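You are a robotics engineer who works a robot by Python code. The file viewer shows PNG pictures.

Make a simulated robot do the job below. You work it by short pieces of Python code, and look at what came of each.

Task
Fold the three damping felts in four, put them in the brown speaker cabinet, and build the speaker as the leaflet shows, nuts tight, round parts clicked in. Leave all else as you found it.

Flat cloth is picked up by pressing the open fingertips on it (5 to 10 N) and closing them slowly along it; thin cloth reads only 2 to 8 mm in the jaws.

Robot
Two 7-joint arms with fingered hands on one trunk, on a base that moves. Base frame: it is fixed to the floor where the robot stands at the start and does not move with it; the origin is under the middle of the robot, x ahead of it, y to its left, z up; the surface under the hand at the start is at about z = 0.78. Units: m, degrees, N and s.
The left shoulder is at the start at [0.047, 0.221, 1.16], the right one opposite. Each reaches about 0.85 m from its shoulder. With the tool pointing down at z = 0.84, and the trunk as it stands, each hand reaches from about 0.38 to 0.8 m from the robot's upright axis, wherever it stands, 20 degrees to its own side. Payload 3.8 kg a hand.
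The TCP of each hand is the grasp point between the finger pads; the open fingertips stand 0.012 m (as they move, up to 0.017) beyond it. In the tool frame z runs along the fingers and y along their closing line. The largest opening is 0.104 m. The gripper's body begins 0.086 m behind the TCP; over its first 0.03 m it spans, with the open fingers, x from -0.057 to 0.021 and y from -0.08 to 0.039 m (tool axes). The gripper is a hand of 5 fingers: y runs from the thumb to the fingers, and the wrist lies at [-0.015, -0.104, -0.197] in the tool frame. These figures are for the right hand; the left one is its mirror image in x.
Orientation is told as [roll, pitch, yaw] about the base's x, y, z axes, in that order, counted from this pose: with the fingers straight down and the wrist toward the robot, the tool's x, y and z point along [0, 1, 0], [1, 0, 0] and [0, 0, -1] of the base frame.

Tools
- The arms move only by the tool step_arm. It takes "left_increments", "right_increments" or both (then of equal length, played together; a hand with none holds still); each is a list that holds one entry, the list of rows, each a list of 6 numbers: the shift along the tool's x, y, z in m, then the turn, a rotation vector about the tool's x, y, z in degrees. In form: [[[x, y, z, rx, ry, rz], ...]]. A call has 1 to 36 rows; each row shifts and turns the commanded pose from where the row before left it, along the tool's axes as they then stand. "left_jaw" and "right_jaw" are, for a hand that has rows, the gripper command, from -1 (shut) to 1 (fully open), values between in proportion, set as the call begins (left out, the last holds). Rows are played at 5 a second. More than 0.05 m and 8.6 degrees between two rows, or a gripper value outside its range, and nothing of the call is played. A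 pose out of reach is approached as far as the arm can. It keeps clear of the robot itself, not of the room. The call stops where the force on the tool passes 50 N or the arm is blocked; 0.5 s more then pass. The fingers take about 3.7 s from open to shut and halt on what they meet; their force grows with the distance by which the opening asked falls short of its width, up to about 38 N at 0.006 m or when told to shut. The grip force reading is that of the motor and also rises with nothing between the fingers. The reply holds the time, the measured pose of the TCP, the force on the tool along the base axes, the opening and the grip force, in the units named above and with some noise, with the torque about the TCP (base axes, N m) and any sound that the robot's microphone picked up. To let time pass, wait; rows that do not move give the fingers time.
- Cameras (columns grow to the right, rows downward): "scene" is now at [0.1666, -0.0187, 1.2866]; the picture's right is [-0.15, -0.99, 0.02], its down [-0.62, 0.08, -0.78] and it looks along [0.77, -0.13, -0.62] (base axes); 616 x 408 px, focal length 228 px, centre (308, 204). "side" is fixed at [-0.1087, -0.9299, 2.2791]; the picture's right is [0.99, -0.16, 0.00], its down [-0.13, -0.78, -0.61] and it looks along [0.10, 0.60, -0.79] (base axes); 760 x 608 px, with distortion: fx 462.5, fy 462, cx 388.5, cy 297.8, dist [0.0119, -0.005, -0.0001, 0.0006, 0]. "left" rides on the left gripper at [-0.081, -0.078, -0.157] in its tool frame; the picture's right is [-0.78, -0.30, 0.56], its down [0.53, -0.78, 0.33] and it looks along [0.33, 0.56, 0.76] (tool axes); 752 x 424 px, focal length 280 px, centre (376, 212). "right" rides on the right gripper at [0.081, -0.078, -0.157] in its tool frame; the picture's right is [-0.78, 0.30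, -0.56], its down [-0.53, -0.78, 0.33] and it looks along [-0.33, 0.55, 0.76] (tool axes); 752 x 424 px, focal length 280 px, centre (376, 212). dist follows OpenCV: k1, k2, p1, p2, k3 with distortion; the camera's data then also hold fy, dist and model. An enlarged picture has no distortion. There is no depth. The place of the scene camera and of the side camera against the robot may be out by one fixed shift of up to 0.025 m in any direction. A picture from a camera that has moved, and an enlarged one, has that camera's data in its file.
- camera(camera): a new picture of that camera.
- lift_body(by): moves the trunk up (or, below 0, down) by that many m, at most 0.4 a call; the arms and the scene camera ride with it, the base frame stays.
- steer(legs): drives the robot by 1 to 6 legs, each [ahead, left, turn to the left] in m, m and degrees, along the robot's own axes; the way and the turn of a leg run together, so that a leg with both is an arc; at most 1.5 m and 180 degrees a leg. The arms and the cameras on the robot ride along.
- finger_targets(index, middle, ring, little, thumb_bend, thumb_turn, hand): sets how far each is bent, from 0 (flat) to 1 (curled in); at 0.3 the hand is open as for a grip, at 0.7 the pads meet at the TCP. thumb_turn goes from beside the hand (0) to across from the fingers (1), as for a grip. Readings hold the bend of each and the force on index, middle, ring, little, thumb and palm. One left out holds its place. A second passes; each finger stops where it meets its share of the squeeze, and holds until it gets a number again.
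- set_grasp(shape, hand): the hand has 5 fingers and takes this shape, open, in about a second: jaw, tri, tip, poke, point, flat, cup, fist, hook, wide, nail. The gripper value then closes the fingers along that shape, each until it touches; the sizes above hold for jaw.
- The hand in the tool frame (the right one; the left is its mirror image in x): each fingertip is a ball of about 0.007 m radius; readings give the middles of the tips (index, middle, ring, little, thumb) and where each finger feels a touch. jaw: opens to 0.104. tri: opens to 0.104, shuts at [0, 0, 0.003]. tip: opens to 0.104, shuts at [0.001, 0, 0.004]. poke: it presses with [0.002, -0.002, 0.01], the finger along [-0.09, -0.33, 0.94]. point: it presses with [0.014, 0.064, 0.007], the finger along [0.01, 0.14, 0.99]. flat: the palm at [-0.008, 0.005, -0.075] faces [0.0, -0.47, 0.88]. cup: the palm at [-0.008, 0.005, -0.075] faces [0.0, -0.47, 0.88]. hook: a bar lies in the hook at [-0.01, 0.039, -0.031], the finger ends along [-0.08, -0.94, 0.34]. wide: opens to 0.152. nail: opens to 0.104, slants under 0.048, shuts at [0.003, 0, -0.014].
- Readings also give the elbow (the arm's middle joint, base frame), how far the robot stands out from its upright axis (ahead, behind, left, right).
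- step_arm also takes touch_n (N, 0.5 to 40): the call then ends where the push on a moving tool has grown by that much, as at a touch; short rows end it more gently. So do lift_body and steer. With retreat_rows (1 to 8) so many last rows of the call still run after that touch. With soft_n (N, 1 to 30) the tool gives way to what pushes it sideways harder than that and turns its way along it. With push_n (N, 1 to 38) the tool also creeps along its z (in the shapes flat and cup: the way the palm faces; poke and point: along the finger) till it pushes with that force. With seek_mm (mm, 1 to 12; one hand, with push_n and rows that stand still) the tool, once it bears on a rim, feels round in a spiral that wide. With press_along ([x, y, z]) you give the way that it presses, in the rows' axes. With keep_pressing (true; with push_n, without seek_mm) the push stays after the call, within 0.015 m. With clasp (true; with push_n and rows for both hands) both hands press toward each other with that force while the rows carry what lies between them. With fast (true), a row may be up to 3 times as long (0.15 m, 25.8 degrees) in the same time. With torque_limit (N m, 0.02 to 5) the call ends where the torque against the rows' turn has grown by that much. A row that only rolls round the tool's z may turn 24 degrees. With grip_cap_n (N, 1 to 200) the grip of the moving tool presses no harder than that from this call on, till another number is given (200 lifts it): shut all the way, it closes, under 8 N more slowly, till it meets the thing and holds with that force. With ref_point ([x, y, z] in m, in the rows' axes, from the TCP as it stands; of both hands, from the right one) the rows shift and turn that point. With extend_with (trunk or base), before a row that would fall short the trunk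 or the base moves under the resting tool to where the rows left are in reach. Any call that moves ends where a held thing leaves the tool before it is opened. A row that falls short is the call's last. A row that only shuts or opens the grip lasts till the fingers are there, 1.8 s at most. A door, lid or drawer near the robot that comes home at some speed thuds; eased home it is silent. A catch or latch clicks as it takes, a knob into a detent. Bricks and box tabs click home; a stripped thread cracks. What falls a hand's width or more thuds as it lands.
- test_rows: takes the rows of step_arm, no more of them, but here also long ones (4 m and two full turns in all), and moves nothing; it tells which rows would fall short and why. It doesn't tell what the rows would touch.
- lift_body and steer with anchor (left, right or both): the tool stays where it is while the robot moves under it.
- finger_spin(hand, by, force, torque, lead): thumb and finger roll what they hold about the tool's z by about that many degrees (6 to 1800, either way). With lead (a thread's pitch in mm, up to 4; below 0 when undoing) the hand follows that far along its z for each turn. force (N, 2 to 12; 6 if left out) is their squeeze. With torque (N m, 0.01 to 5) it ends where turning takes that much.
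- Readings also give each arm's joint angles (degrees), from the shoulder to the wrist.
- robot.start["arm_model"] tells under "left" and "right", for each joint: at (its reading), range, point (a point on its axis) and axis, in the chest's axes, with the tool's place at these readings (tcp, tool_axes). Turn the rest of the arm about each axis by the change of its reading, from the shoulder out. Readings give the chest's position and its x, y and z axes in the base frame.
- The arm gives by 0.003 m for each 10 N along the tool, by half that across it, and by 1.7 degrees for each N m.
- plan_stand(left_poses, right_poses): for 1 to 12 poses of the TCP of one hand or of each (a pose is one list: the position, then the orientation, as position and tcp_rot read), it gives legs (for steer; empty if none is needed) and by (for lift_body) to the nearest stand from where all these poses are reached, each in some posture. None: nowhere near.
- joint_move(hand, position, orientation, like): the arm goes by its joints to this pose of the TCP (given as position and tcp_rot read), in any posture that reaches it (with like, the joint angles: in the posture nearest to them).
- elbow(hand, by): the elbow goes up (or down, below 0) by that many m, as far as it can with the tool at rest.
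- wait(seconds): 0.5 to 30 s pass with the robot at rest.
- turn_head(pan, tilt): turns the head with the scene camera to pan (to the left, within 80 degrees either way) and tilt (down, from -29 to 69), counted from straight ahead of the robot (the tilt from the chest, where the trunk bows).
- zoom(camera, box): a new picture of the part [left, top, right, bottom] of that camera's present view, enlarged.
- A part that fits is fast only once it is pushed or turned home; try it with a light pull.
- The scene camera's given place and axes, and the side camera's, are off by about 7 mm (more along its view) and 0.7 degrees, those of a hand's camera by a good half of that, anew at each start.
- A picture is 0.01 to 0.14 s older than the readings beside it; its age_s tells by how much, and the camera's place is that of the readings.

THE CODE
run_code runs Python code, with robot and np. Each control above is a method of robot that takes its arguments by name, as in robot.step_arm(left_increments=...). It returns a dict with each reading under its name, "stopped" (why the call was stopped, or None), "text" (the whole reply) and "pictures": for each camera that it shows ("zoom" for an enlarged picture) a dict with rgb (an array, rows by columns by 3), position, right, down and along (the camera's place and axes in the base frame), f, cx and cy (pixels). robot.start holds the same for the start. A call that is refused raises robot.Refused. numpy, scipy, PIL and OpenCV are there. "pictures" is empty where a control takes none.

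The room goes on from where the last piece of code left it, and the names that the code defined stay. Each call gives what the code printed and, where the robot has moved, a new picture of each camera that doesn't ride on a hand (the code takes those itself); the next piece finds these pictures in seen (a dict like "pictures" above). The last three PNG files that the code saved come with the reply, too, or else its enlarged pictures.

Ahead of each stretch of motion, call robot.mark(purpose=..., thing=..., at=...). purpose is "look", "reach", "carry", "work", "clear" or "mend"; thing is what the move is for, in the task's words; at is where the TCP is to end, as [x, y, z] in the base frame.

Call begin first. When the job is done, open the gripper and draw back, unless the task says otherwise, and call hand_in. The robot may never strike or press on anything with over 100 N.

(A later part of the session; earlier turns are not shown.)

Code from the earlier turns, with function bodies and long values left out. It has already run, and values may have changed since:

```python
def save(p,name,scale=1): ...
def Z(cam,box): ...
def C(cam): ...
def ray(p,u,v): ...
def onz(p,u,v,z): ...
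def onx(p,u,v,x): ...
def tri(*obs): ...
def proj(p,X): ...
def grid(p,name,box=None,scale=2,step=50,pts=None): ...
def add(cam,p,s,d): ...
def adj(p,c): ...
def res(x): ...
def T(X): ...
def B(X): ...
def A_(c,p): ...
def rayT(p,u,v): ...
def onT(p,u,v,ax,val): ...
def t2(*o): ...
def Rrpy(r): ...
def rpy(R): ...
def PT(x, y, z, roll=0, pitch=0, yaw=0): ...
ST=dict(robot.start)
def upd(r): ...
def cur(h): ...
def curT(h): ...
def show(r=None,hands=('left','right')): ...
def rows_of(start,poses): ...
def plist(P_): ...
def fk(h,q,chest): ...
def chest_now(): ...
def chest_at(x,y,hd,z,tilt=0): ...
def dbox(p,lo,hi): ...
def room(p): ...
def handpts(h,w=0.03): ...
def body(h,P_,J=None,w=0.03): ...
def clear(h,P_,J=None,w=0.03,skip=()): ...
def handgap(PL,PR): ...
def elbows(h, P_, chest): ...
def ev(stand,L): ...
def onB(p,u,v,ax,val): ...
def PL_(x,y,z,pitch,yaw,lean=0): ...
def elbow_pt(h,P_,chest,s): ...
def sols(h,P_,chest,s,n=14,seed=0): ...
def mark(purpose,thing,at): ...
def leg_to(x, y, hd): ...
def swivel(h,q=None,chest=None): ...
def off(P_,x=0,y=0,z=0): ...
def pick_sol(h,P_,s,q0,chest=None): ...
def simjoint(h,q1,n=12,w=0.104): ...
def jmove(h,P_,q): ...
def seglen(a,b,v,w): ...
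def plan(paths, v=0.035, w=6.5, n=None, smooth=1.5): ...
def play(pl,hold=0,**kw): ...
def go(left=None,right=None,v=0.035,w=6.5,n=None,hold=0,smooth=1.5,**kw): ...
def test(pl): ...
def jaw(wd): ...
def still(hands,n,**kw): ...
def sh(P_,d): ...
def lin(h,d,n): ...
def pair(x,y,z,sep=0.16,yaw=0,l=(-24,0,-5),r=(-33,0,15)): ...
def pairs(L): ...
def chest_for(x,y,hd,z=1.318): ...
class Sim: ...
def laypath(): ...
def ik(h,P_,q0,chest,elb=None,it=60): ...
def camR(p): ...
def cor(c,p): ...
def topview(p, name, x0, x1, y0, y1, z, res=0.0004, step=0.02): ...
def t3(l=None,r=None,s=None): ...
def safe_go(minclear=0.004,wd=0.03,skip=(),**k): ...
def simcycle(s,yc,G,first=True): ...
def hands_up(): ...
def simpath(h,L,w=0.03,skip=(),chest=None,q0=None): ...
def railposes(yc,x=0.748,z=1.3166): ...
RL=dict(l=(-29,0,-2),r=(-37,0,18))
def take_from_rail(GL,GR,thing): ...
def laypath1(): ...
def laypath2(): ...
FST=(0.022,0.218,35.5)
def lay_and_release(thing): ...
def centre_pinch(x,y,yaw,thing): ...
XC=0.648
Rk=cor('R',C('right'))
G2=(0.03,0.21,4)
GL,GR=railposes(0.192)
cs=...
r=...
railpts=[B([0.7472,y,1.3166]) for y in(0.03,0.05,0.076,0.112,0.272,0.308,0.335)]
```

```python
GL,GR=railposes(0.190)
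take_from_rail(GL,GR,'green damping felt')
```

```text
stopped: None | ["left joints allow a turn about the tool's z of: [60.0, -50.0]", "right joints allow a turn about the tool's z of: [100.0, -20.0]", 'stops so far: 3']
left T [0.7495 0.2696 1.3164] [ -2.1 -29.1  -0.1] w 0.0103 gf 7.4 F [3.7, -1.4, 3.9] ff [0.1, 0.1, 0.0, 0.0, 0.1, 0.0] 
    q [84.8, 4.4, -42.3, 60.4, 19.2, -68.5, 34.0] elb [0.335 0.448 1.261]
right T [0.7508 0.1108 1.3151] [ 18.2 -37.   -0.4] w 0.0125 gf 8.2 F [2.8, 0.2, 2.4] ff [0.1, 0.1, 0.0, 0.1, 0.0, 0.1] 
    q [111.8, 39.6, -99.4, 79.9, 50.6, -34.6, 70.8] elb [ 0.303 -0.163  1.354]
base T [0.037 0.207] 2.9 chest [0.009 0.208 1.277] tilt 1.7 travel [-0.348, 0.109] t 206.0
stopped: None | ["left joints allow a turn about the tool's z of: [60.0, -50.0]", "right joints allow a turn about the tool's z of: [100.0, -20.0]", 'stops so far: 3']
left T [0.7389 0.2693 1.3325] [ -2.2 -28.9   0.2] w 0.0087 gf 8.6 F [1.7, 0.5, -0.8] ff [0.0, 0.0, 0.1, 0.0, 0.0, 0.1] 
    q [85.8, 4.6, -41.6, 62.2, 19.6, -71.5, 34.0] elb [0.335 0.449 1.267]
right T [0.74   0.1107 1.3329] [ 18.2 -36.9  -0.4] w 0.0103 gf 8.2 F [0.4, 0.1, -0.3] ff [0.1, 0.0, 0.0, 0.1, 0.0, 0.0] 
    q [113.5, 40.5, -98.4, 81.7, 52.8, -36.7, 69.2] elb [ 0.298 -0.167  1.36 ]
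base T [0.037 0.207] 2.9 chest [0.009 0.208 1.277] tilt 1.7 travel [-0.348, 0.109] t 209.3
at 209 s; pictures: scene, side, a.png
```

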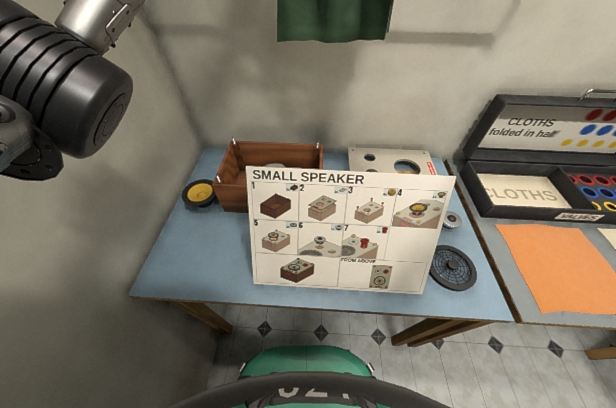

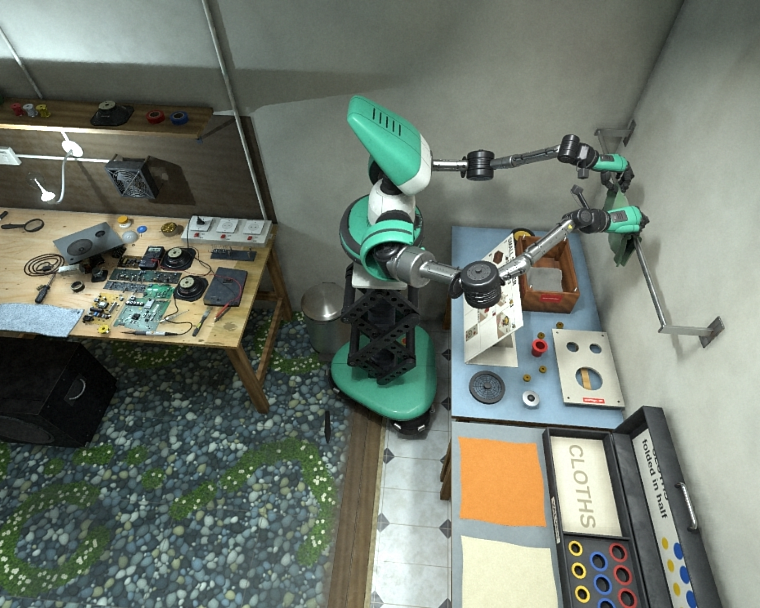

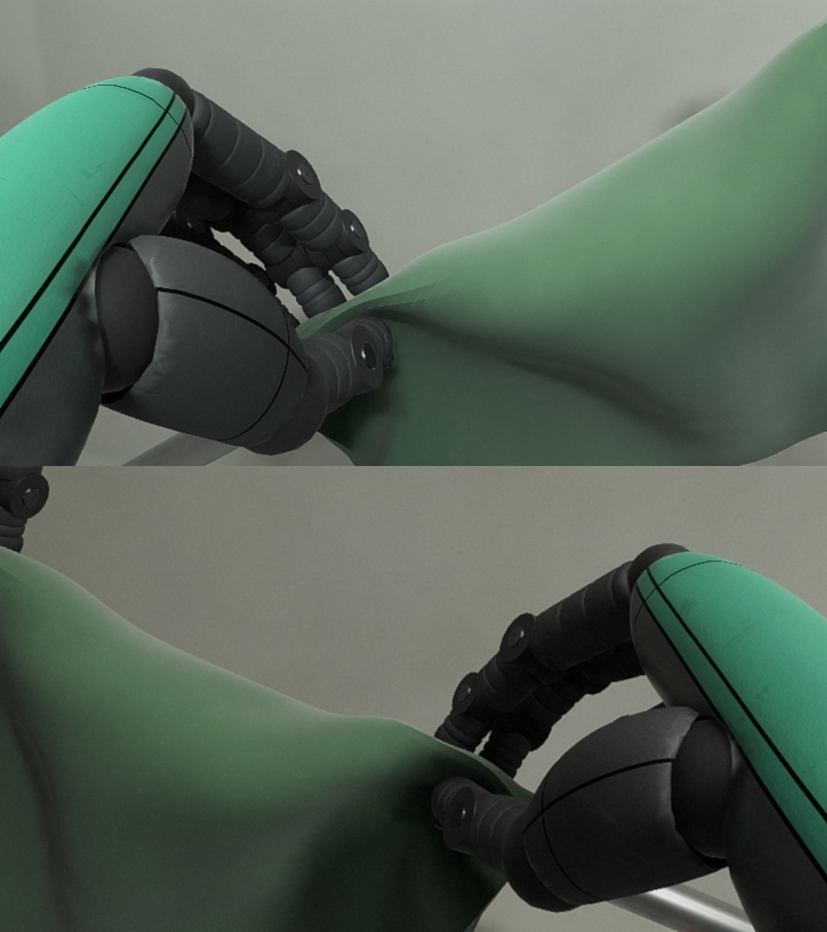

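```python
p=pairs([pair(0.712,0.19,1.405,**RL),pair(0.64,0.187,1.42,**RL),pair(0.58,0.18,1.30,0.166,-16,l=(-25,2,-2),r=(-34,10,12))])
r=safe_go(**p,v=[0.02,0.025,0.035],skip=('rail',),minclear=0.02,left_jaw=-1,right_jaw=-1,grip_cap_n=20);show(r);print(swivel('left'),swivel('right'))
q,e=pick_sol('left',cur('left'),12,ST['left_joint angles']);by=fk('left',q,chest_now())[2][3][2]-ST['left_elbow'][2];print(by)
r=upd(robot.elbow(hand='left',by=float(by)));print(swivel('left'),T(ST['left_elbow']))
with Sim() as s:
    s.stand(*FST);c=min(clear(h,cur(h),fk(h,ST[h+'_joint angles'],chest_now())[2])[0] for h in('left','right'))
    s.go('lay1',laypath1(),v=0.04)
assert c>0.025,c
r=upd(robot.steer(legs=[leg_to(*FST)]));show(r);assert not r['stopped']
pl=plan(laypath1(),v=[0.04,0.03]);s=simpath('left',pl['left']);print(s);assert s['sw'][2]<0.57
r=safe_go(**laypath1(),v=[0.04,0.03],skip=('table',));show(r);print(swivel('left'),swivel('right'))
pl=plan(laypath2(),v=0.016);print([simpath(h,pl[h],skip=('table',)) for h in pl])
save(C('right'),'r.png',1.2)
```

```text
stopped: None | ["left joints allow a turn about the tool's z of: [130.0, -140.0]", "right joints allow a turn about the tool's z of: [100.0, -230.0]", 'stops so far: 3']
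left T [0.6025 0.2596 1.2999] [ -2.2 -24.9 -14.1] w 0.0046 gf 19.7 F [1.1, 0.2, -0.4] ff [0.1, 0.0, 0.1, 0.1, 0.0, 0.0] 
    q [73.0, 20.0, -39.7, 100.9, 34.8, -85.1, 34.4] elb [0.311 0.526 1.207]
right T [0.5572 0.1013 1.3002] [ 12.  -34.1  -5.7] w 0.0061 gf 20.3 F [0.3, 0.2, -0.2] ff [0.0, 0.1, 0.1, 0.0, 0.0, 0.0] 
    q [124.0, 57.7, -100.9, 126.7, 44.2, -68.8, 89.4] elb [ 0.232 -0.234  1.367]
base T [0.037 0.207] 2.9 chest [0.009 0.208 1.278] tilt 1.7 travel [-0.348, 0.109] t 214.0
(47.5, 0.441) (100.1, 0.333)
-0.06243283412408274
(16.3, 0.441) [0.3062 0.4248 1.1479]
stand 0.022 0.218 35.5 [([0.48, 0.57, 1.29, -2.52, -24.14, 18.65], (0.032, 'wallL', 9)), ([0.53, 0.41, 1.29, 11.81, -33.26, 27.0], (0.161, 'rail', 9))]
   lay1 l (0.017, 'wallL', 9) row 6 / 11 err 0.0 [ 26  20 -30  97  27 -46   2] (30.3, 0.456, 0.57)
   lay1 r (0.008, 'leaf', 11) row 10 / 11 err 0.0 [  84   33 -119  118    0  -94  121] (99.2, 0.369, 0.086)
      gap 0.02
stopped: None | ['stops so far: 3']
left T [0.4651 0.5769 1.3005] [ -2.1 -25.1  19.5] w 0.0046 gf 20.2 F [0.8, 0.6, -0.5] ff [0.0, 0.0, 0.0, 0.1, 0.1, 0.0] 
    q [59.7, -1.0, -18.2, 102.5, 14.2, -94.5, 13.3] elb [0.122 0.553 1.145]
right T [0.5151 0.4188 1.3   ] [ 11.6 -34.3  27.6] w 0.0061 gf 19.9 F [0.0, 0.2, -0.4] ff [0.0, 0.1, 0.1, 0.0, 0.1, 0.0] 
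    q [124.1, 55.8, -100.8, 126.9, 43.9, -71.0, 90.5] elb [ 0.43  -0.031  1.372]
base T [0.023 0.217] 36.4 chest [0.007 0.199 1.28 ] tilt 1.8 travel [-0.348, 0.108] t 218.0
{'worst': (0.017, 'wallL', 9), 'row': 6, 'n': 12, 'err': 0.0002, 'q': array([ 27.,  20., -31.,  95.,  29., -45.,   2.]), 'sw': (31.7, 0.462, 0.563)}
stopped: None | ["left joints allow a turn about the tool's z of: [170.0, -50.0]", "right joints allow a turn about the tool's z of: [60.0, -90.0]", 'stops so far: 3']
left T [0.4692 0.5913 0.9645] [ -0.2 -23.8   5.3] w 0.0046 gf 20.1 F [0.7, 0.9, -0.7] ff [0.0, 0.0, 0.1, 0.1, 0.1, 0.0] 
    q [26.2, 17.5, -29.3, 94.4, 28.6, -45.9, -0.6] elb [-0.029  0.552  1.029]
right T [0.4688 0.426  0.9652] [  2.1 -32.7  21.9] w 0.0061 gf 20.3 F [0.0, 0.2, -0.1] ff [0.0, 0.1, 0.1, 0.0, 0.0, 0.0] 
    q [91.6, 28.5, -127.2, 117.4, 7.0, -93.3, 127.8] elb [0.452 0.118 1.257]
base T [0.023 0.218] 36.4 chest [0.007 0.199 1.279] tilt 1.8 travel [-0.348, 0.108] t 221.6
(28.9, 0.465) (108.1, 0.374)
[{'worst': (0.017, 'wallL', 9), 'row': 0, 'n': 15, 'err': 0.0001, 'q': array([  4.,  42., -38., 101.,  21., -16.,  16.]), 'sw': (56.5, 0.442, 0.57)}, {'worst': (0.01, 'leaf', 11), 'row': 0, 'n': 15, 'err': 0.0001, 'q': array([  58.,    8., -127.,   97.,   -8., -108.,  133.]), 'sw': (81.6, 0.455, 0.173)}]
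at 222 s; pictures: scene, side, r.png
```

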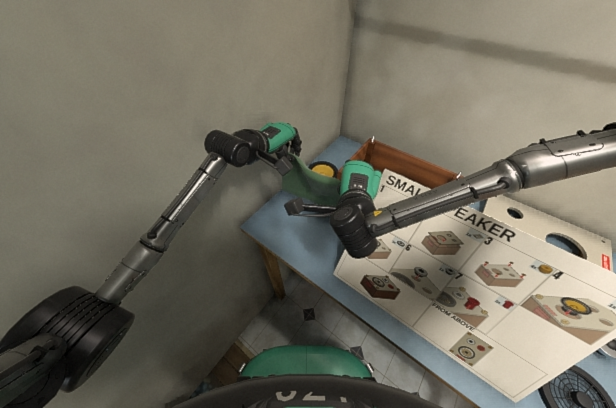

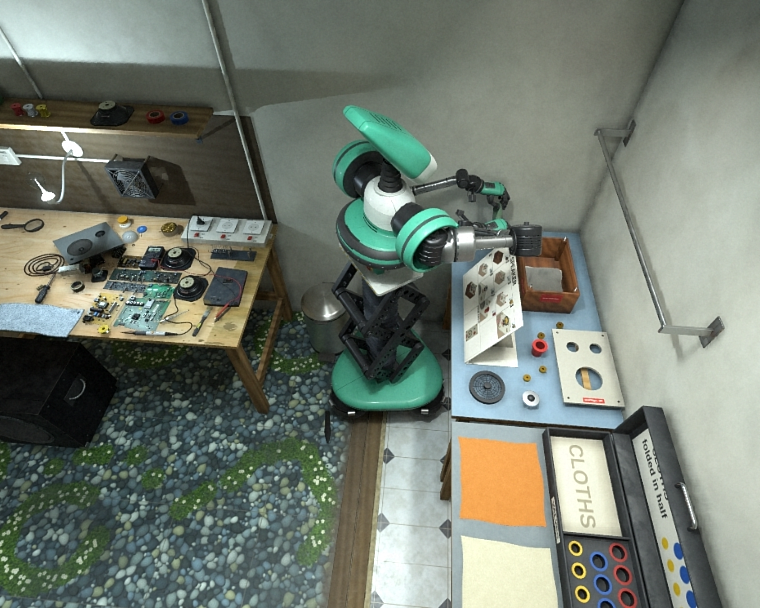

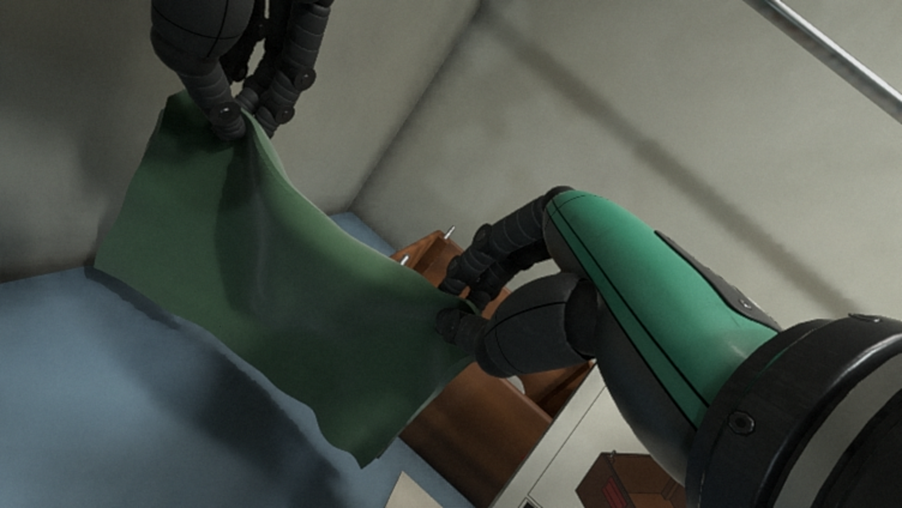

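```python
Sz,L3,R3=lay_and_release('green damping felt')
```

```text
stopped: None | ["left joints allow a turn about the tool's z of: [10.0, -30.0]", "right joints allow a turn about the tool's z of: [100.0, -130.0]", 'stops so far: 3']
left T [0.3155 0.5927 0.8136] [ -0.  -24.    4.9] w 0.0046 gf 19.8 F [0.8, 0.6, -0.3] ff [0.0, 0.0, 0.0, 0.1, 0.0, 0.1] 
    q [-0.4, 35.6, -28.8, 99.9, 35.8, -19.1, -6.3] elb [-0.179  0.546  1.029]
right T [0.3161 0.425  0.813 ] [  2.1 -33.1  21.8] w 0.0061 gf 20.4 F [0.2, 0.3, -0.1] ff [0.1, 0.1, 0.0, 0.0, 0.0, 0.0] 
    q [52.0, 12.2, -120.0, 96.6, -16.7, -106.4, 126.7] elb [0.36  0.152 1.078]
base T [0.023 0.218] 36.4 chest [0.007 0.199 1.279] tilt 1.8 travel [-0.348, 0.108] t 225.3
stopped: None | ["left joints allow a turn about the tool's z of: [30.0, -30.0]", "right joints allow a turn about the tool's z of: [170.0, -10.0]", 'stops so far: 3']
left T [0.2147 0.5707 0.8605] [  0.3 -24.3  14.4] w 0.046 gf 0.1 F [0.7, 0.7, -0.6] ff [0.0, 0.1, 0.0, 0.1, 0.0, 0.0] 
    q [-31.1, 31.3, -7.9, 124.3, 18.7, -23.5, 2.8] elb [-0.275  0.462  1.05 ]
right T [0.3715 0.5083 0.886 ] [-0.2  0.2 87.1] w 0.0574 gf 0.0 F [0.0, -0.1, 0.3] ff [0.0, 0.1, 0.0, 0.0, 0.0, 0.1] 
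    q [95.9, 20.8, -128.2, 96.1, 52.9, -23.5, 53.9] elb [0.441 0.156 1.279]
base T [0.023 0.217] 36.4 chest [0.007 0.199 1.281] tilt 1.8 travel [-0.348, 0.108] t 231.2
at 231 s; pictures: scene, side, a.png, l.png
```

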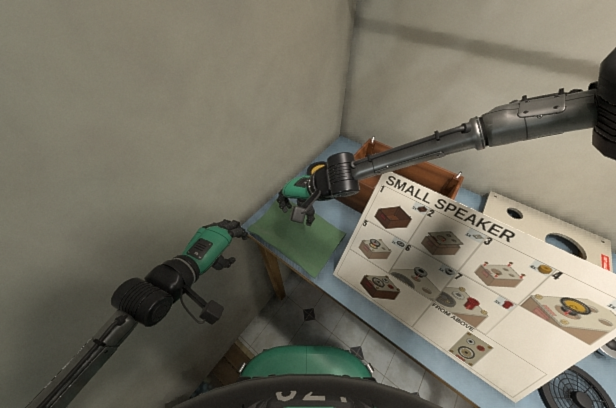

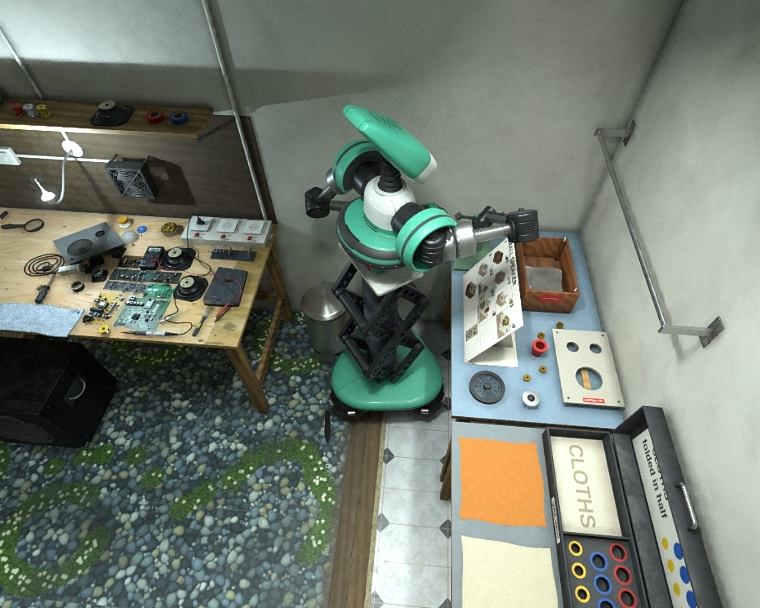

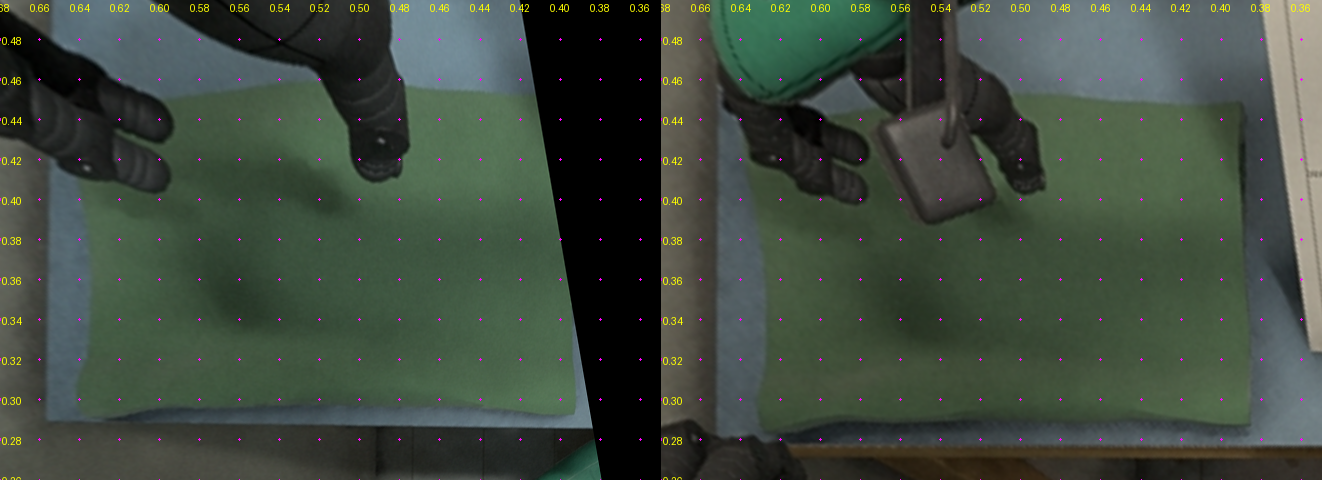

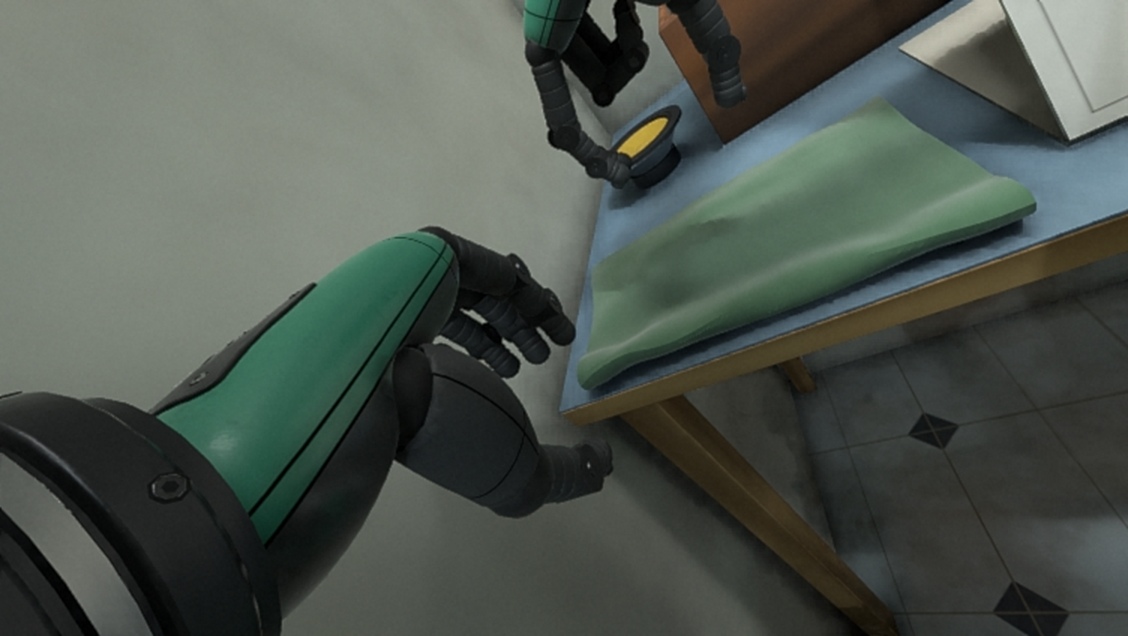

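```python
centre_pinch(0.379,0.513,89,'green damping felt')
Rh=cor('R',C('right'));Sh=cor('S',Z('scene',[220,150,380,300]))
save(Rh,'r.png',1.2);save(Sh,'a.png',1.3)
```

```text
{'worst': (0.015, 'leaf', 18), 'row': 6, 'n': 7, 'err': 0.0001, 'q': array([  80.,   19., -123.,   82.,   49.,  -19.,   45.]), 'sw': (110.0, 0.508, 0.155)}
stopped: None | ["right joints allow a turn about the tool's z of: [130.0, -10.0]", 'stops so far: 3']
right T [0.3789 0.5135 0.7985] [-0.1 -0.3 88.9] w 0.0593 gf 0.0 F [-0.3, -1.7, 9.4] ff [0.0, 0.0, 0.0, 0.1, 0.0, 0.0] 
    q [82.2, 16.5, -127.8, 80.8, 47.3, -16.5, 50.6] elb [0.426 0.172 1.211]
base T [0.023 0.217] 36.4 chest [0.006 0.198 1.28 ] tilt 1.7 travel [-0.348, 0.108] t 235.2
stopped: None | ["right joints allow a turn about the tool's z of: [130.0, -10.0]", 'stops so far: 3']
right T [0.3784 0.5134 0.7994] [-0.2 -0.1 88.9] w 0.0 gf 20.5 F [0.2, -1.7, 8.0] ff [0.0, 0.0, 0.1, 0.1, 0.0, 0.0] 
    q [82.3, 16.5, -127.8, 81.1, 47.4, -16.9, 50.6] elb [0.426 0.172 1.212]
base T [0.024 0.217] 36.4 chest [0.006 0.198 1.28 ] tilt 1.7 travel [-0.348, 0.108] t 239.8
[[0.0109, 0.0, 0.0033], [-0.0072, 0.0038, 0.0047], [-0.0254, -0.0041, -0.0654], [-0.037, -0.0052, -0.0719], [-0.0014, -0.0148, 0.0041]]
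stopped: None | ["right joints allow a turn about the tool's z of: [180.0, 0.0]", 'stops so far: 3']
right T [0.3845 0.5127 0.9361] [ 0.1  0.  88.9] w 0.0 gf 19.6 F [0.2, 0.1, -0.4] ff [0.0, 0.0, 0.1, 0.0, 0.0, 0.0] 
    q [99.6, 24.7, -123.8, 97.9, 68.8, -25.8, 36.8] elb [0.446 0.138 1.299]
base T [0.023 0.218] 36.4 chest [0.007 0.199 1.281] tilt 1.7 travel [-0.349, 0.108] t 242.4
at 243 s; pictures: scene, side, l.png, r.png, a.png
```

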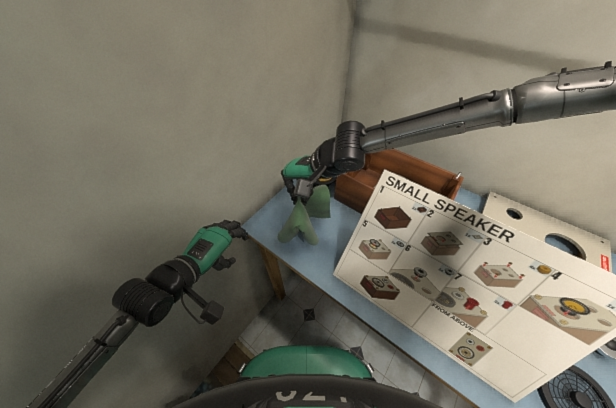

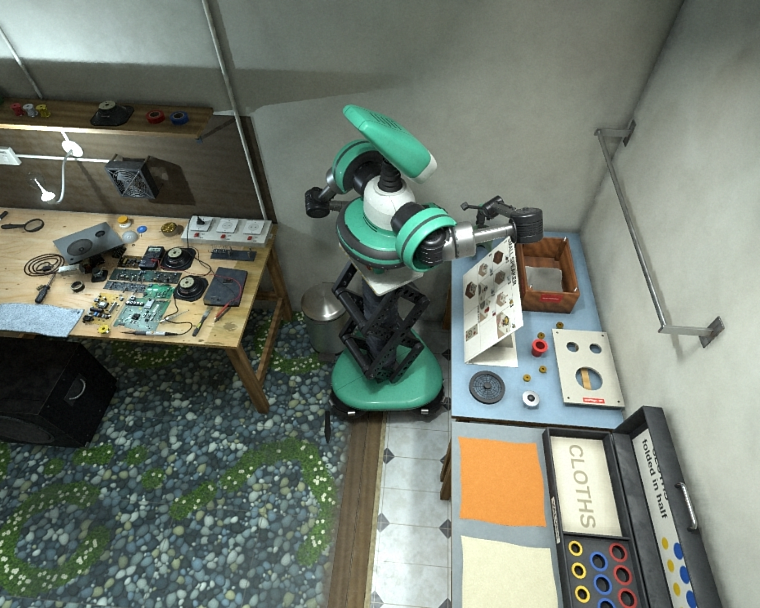

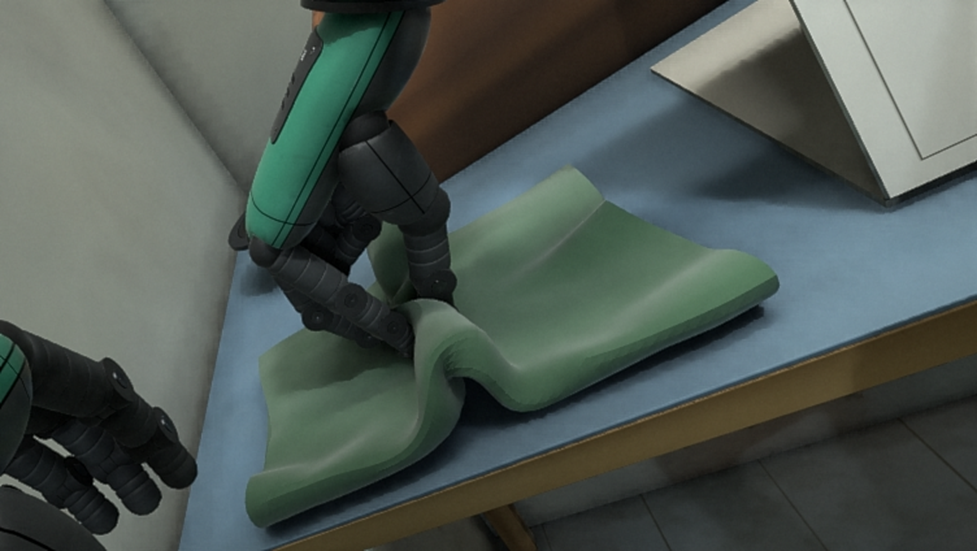

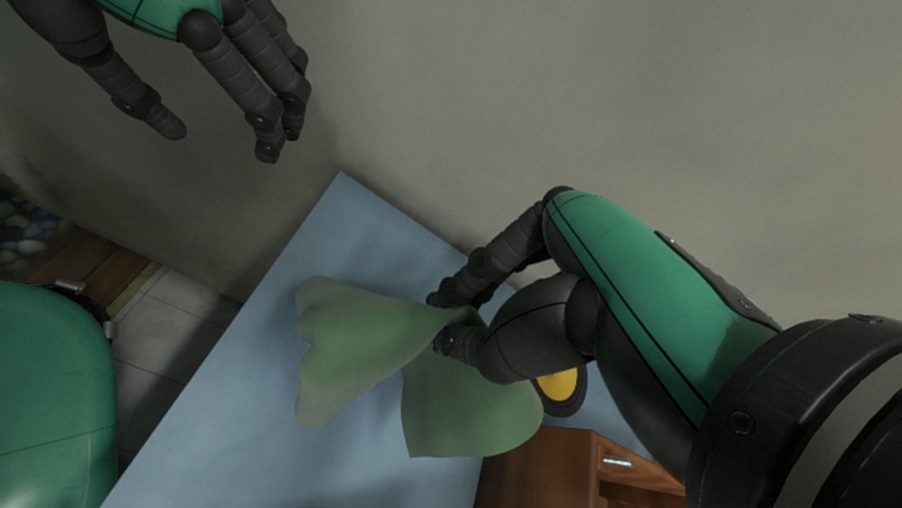

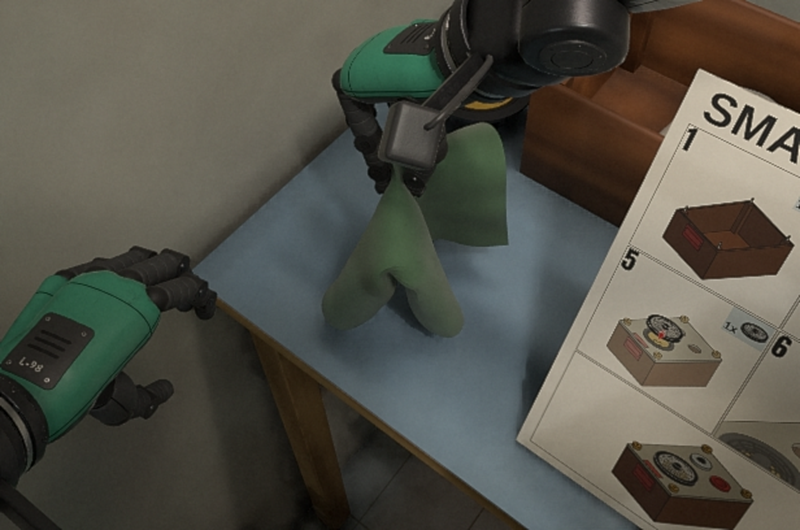

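```python
XC=0.647
way1=[PT(0.44,0.50,1.06,0,0,88),PT(0.60,0.41,1.085,0,0,88),PT(XC,0.25,1.075,0,0,90),PT(XC,0.16,1.04,0,8,90),PT(XC,0.152,0.985,0,15,90)]
way2=[PT(XC,0.245,0.975,0,22,90),PT(XC,0.285,0.935,0,22,90)]
r=safe_go(right=way1+way2,v=[0.035]*3+[0.03,0.02,0.016,0.014]);show(r,['right'])
save(Z('side',[505,225,600,330]),'a.png',1.3);save(C('right'),'r.png',1.2)
```

```text
stopped: None | ["right joints allow a turn about the tool's z of: [160.0, -30.0]", 'stops so far: 3']
right T [0.6473 0.2855 0.9355] [ 0.1 21.9 89.9] w 0.0 gf 19.3 F [-0.1, 0.0, 0.1] ff [0.0, 0.1, 0.1, 0.1, 0.0, 0.0] 
    q [93.6, 45.5, -115.3, 66.5, 111.1, -56.8, -39.4] elb [0.459 0.035 1.271]
base T [0.023 0.218] 36.4 chest [0.006 0.199 1.28 ] tilt 1.8 travel [-0.349, 0.108] t 251.6
at 252 s; pictures: scene, side, a.png, r.png
```

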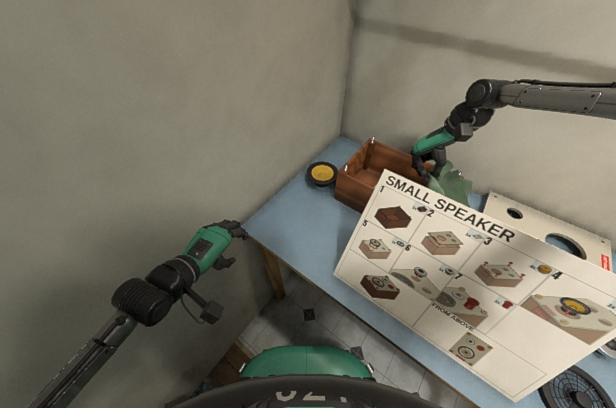

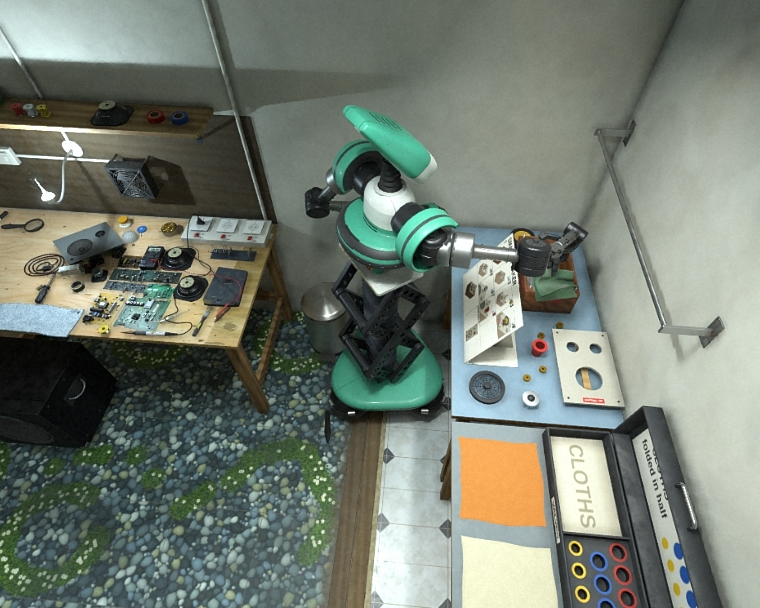

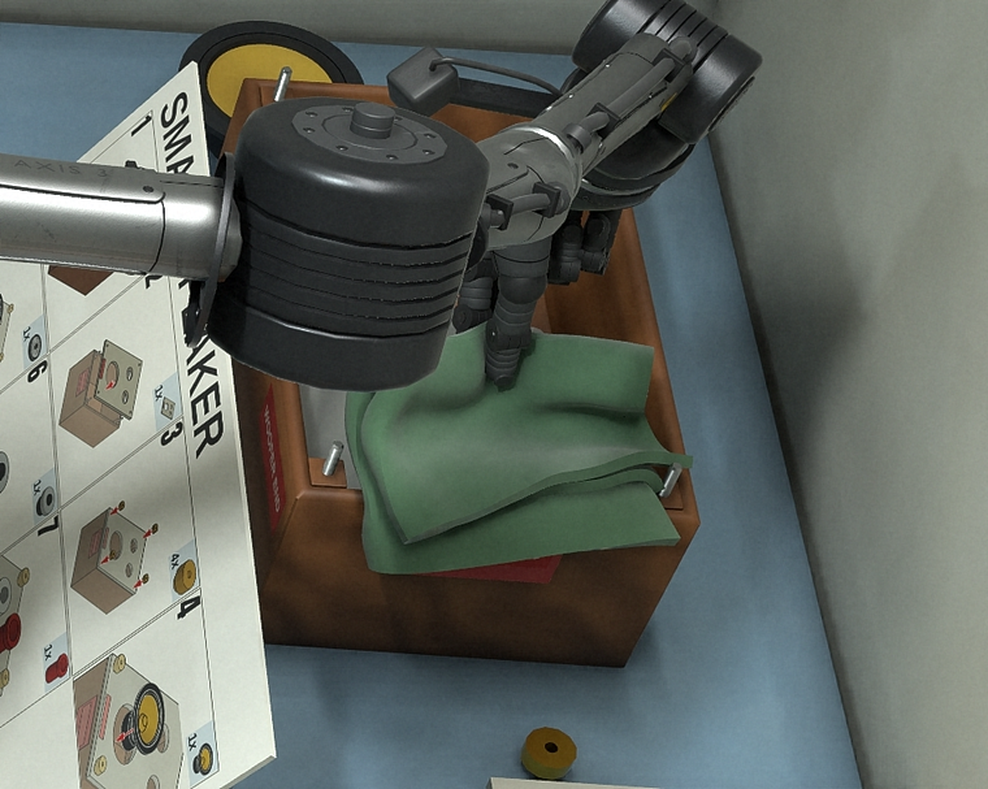

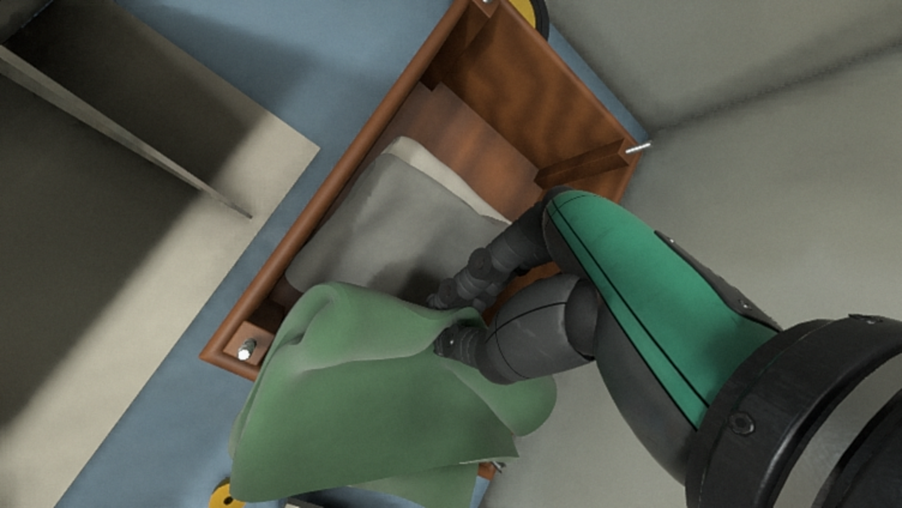

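```python
way3=[PT(0.642,0.318,0.905,0,22,90),PT(0.641,0.345,0.882,0,20,90),PT(0.641,0.375,0.864,0,14,90)]
r=safe_go(right=way3,v=0.011);show(r,['right'])
save(Z('side',[505,225,600,330]),'a.png',1.3);save(C('right'),'r.png',1.5)
```

```text
stopped: None | ["right joints allow a turn about the tool's z of: [20.0, -10.0]", 'stops so far: 3']
right T [0.6409 0.3745 0.8633] [-0.2 14.3 90. ] w 0.0 gf 20.2 F [-0.1, -0.6, 0.1] ff [0.0, 0.0, 0.0, 0.0, 0.1, 0.0] 
    q [79.4, 30.5, -107.1, 47.0, 115.7, -48.6, -46.9] elb [0.447 0.108 1.211]
base T [0.023 0.218] 36.4 chest [0.007 0.199 1.28 ] tilt 1.8 travel [-0.349, 0.108] t 254.4
at 255 s; pictures: scene, side, a.png, r.png
```

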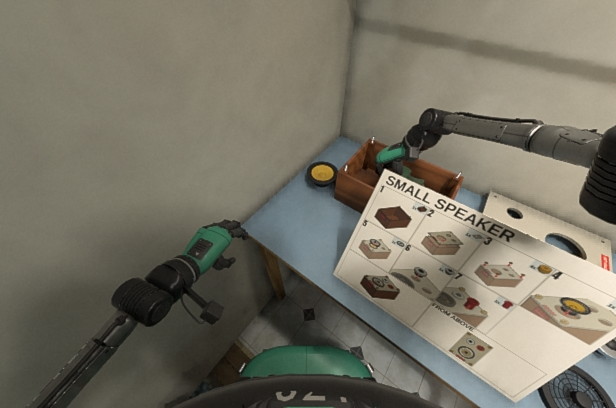

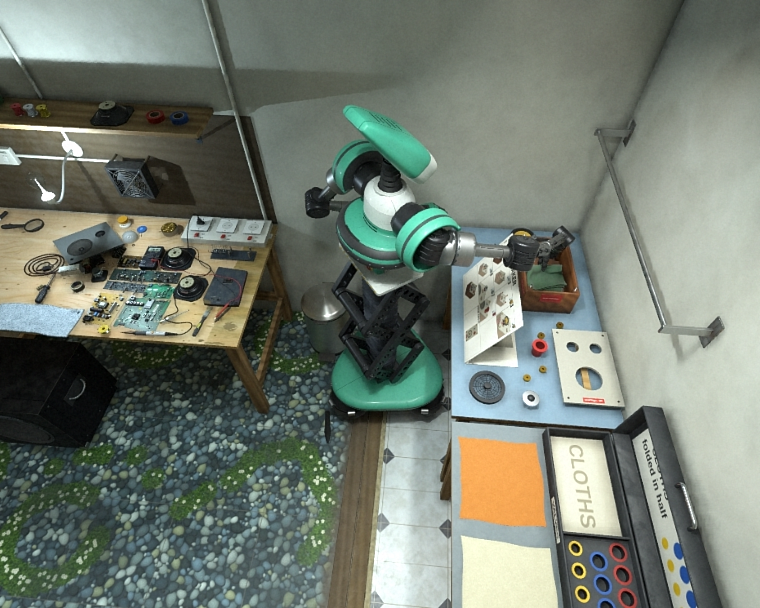

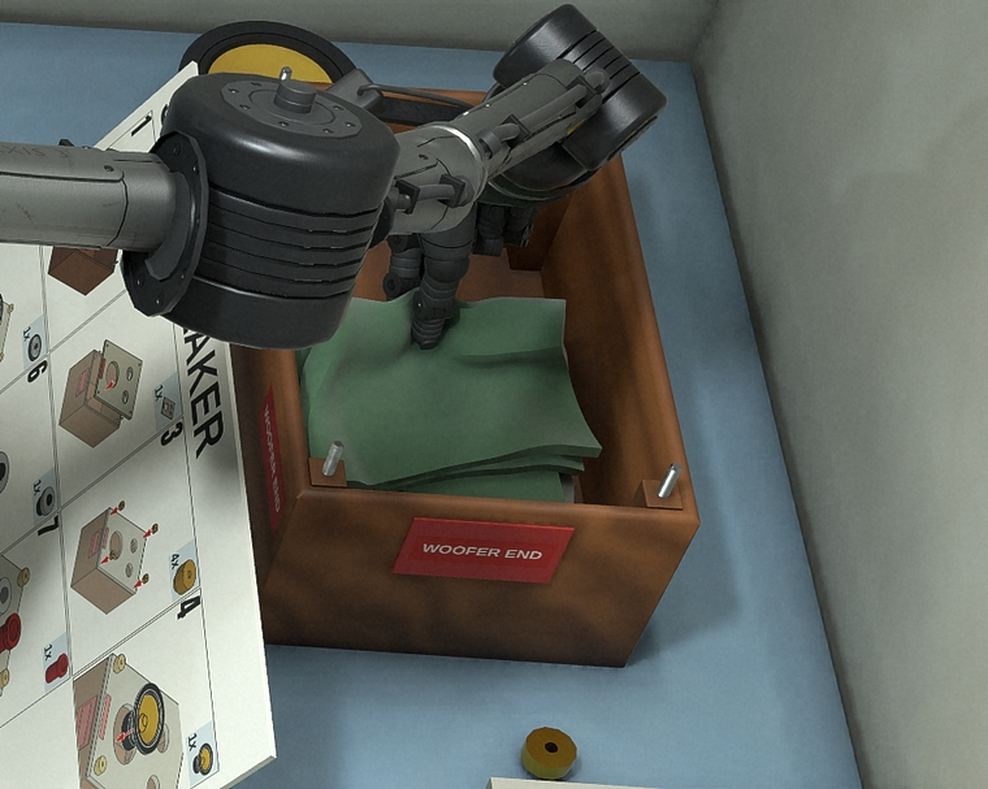

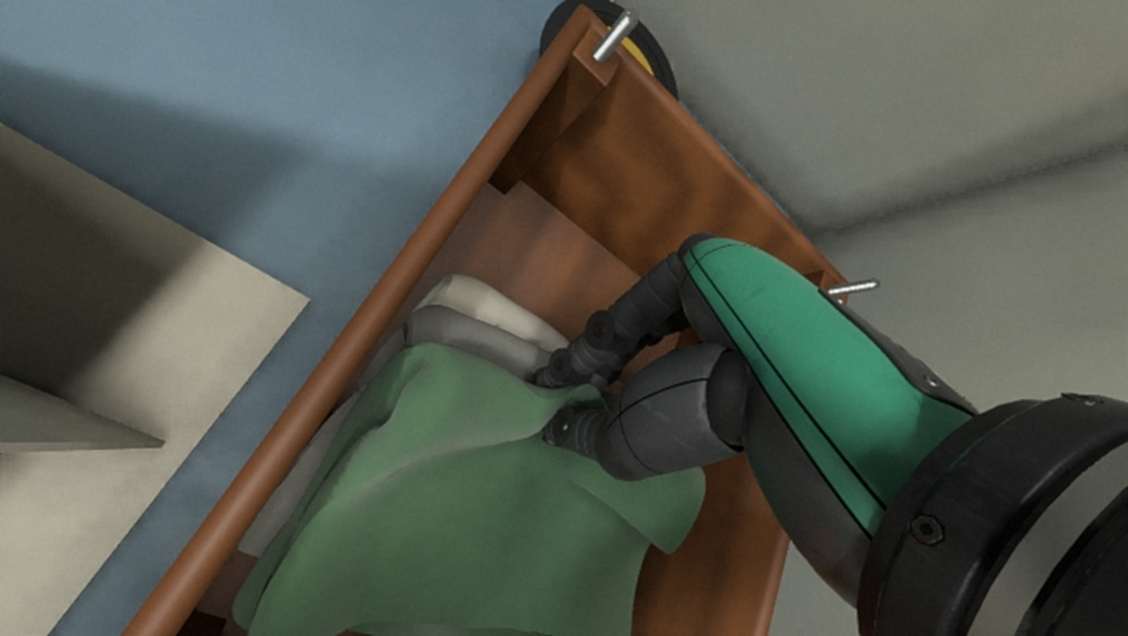

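```python
mark('clear','green damping felt',B([0.638,0.31,1.02]))
r=go(right=[PT(0.641,0.374,0.864,0,13,90)],n=5,right_jaw=jaw(0.04))
r=safe_go(right=[PT(0.641,0.38,0.905,0,7,90),PT(0.638,0.31,1.02,0,0,85)],v=[0.015,0.03],wd=0.04);show(r,['right'])
Rk=cor('R',C('right'));topview(Rk,'b.png',0.53,0.76,0.18,0.5,0.85);save(Z('side',[505,225,600,330]),'a.png',1.3)
```

```text
stopped: None | ["right joints allow a turn about the tool's z of: [200.0, -70.0]", 'stops so far: 3']
right T [0.6382 0.3107 1.0208] [ 0.1 -0.  85. ] w 0.041 gf 0.0 F [0.2, 0.1, -0.1] ff [0.1, 0.0, 0.0, 0.0, 0.1, 0.1] 
    q [95.8, 61.3, -105.2, 83.0, 115.2, -47.2, -37.9] elb [ 0.443 -0.042  1.281]
base T [0.023 0.218] 36.4 chest [0.006 0.199 1.281] tilt 1.7 travel [-0.349, 0.108] t 258.4
at 258 s; pictures: scene, side, b.png, a.png
```

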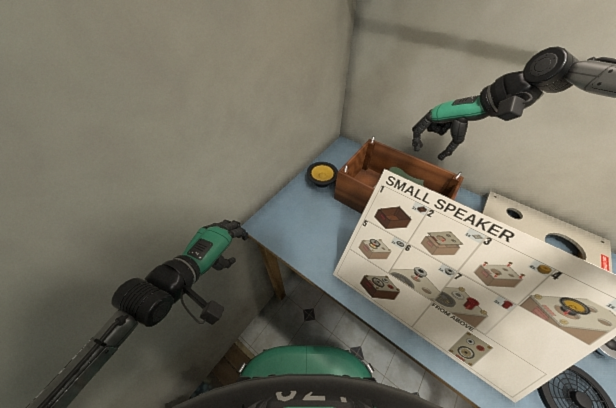

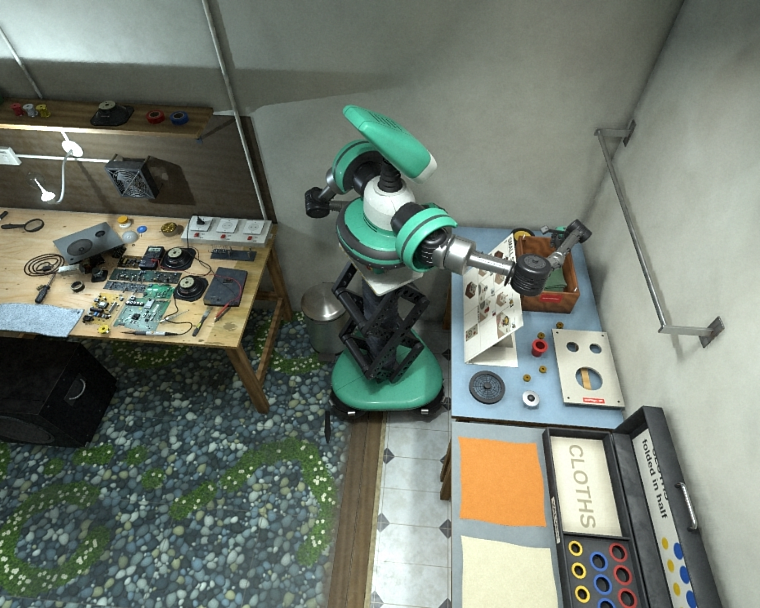

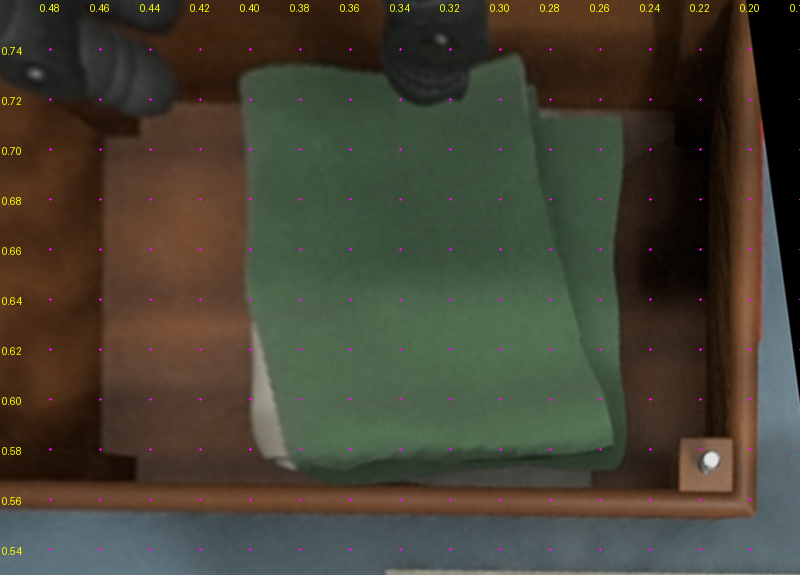

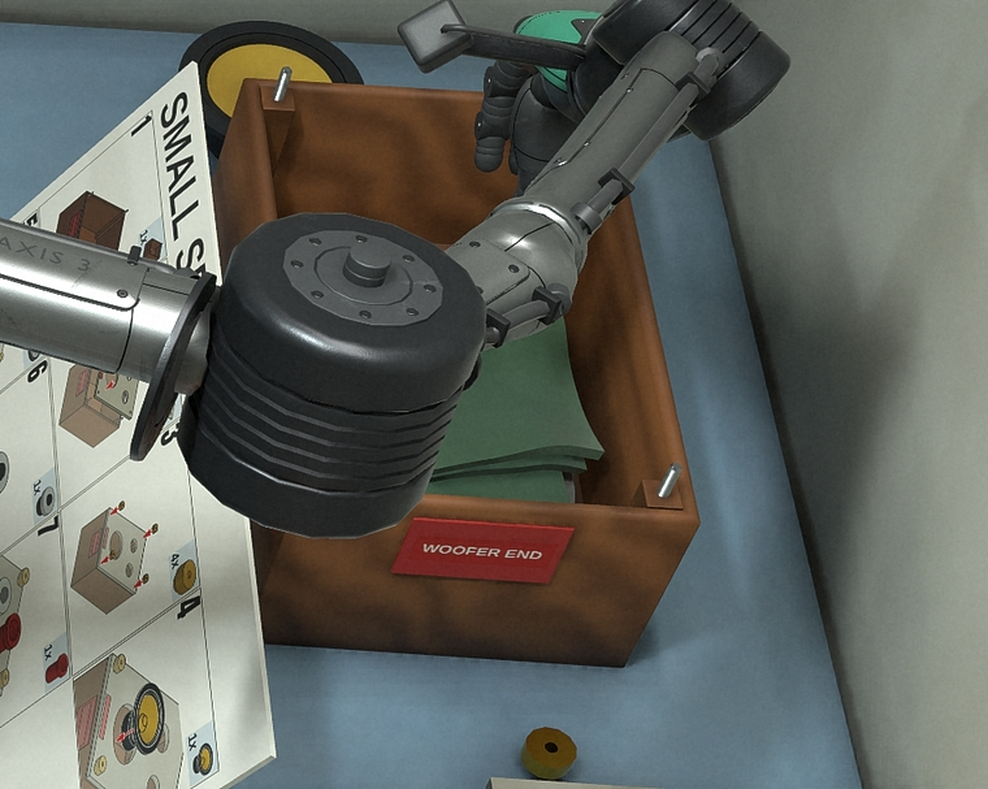

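```python
mark('work','green damping felt',B([0.672,0.295,0.862]))
r=safe_go(right=[PT(0.672,0.328,0.93,0,0,90),PT(0.678,0.33,0.873,0,0,90)],v=[0.03,0.018],wd=0.02,right_jaw=jaw(0.02),minclear=0.0)
r=upd(robot.step_arm(right_increments=[[[0,0,0,0,0,0]]*5],push_n=2.5));show(r,['right'])
save(C('right'),'r.png',1.2)
```

```text
Traceback (most recent call last):
  File "code77", line 3, in <module>
    r=safe_go(right=[PT(0.672,0.328,0.93,0,0,90),PT(0.678,0.33,0.873,0,0,90)],v=[0.03,0.018],wd=0.02,right_jaw=jaw(0.02),minclear=0.0)
  File "code52", line 7, in safe_go
    if not ok: raise Exception(f"not moved: {t} {sm}")
               ^^^^^^^^^^^^^^^^^^^^^^^^^^^^^^^^^^^^^^^
Exception: not moved: ['every row is in reach'] {'right': {'worst': (-0.007, 'cab', 9), 'row': 7, 'n': 8, 'err': 0.0001, 'q': array([ 71.,  43., -91.,  50., 123., -47., -66.]), 'sw': (96.5, 0.587, 0.034)}}
at 258 s; pictures: scene, side
```

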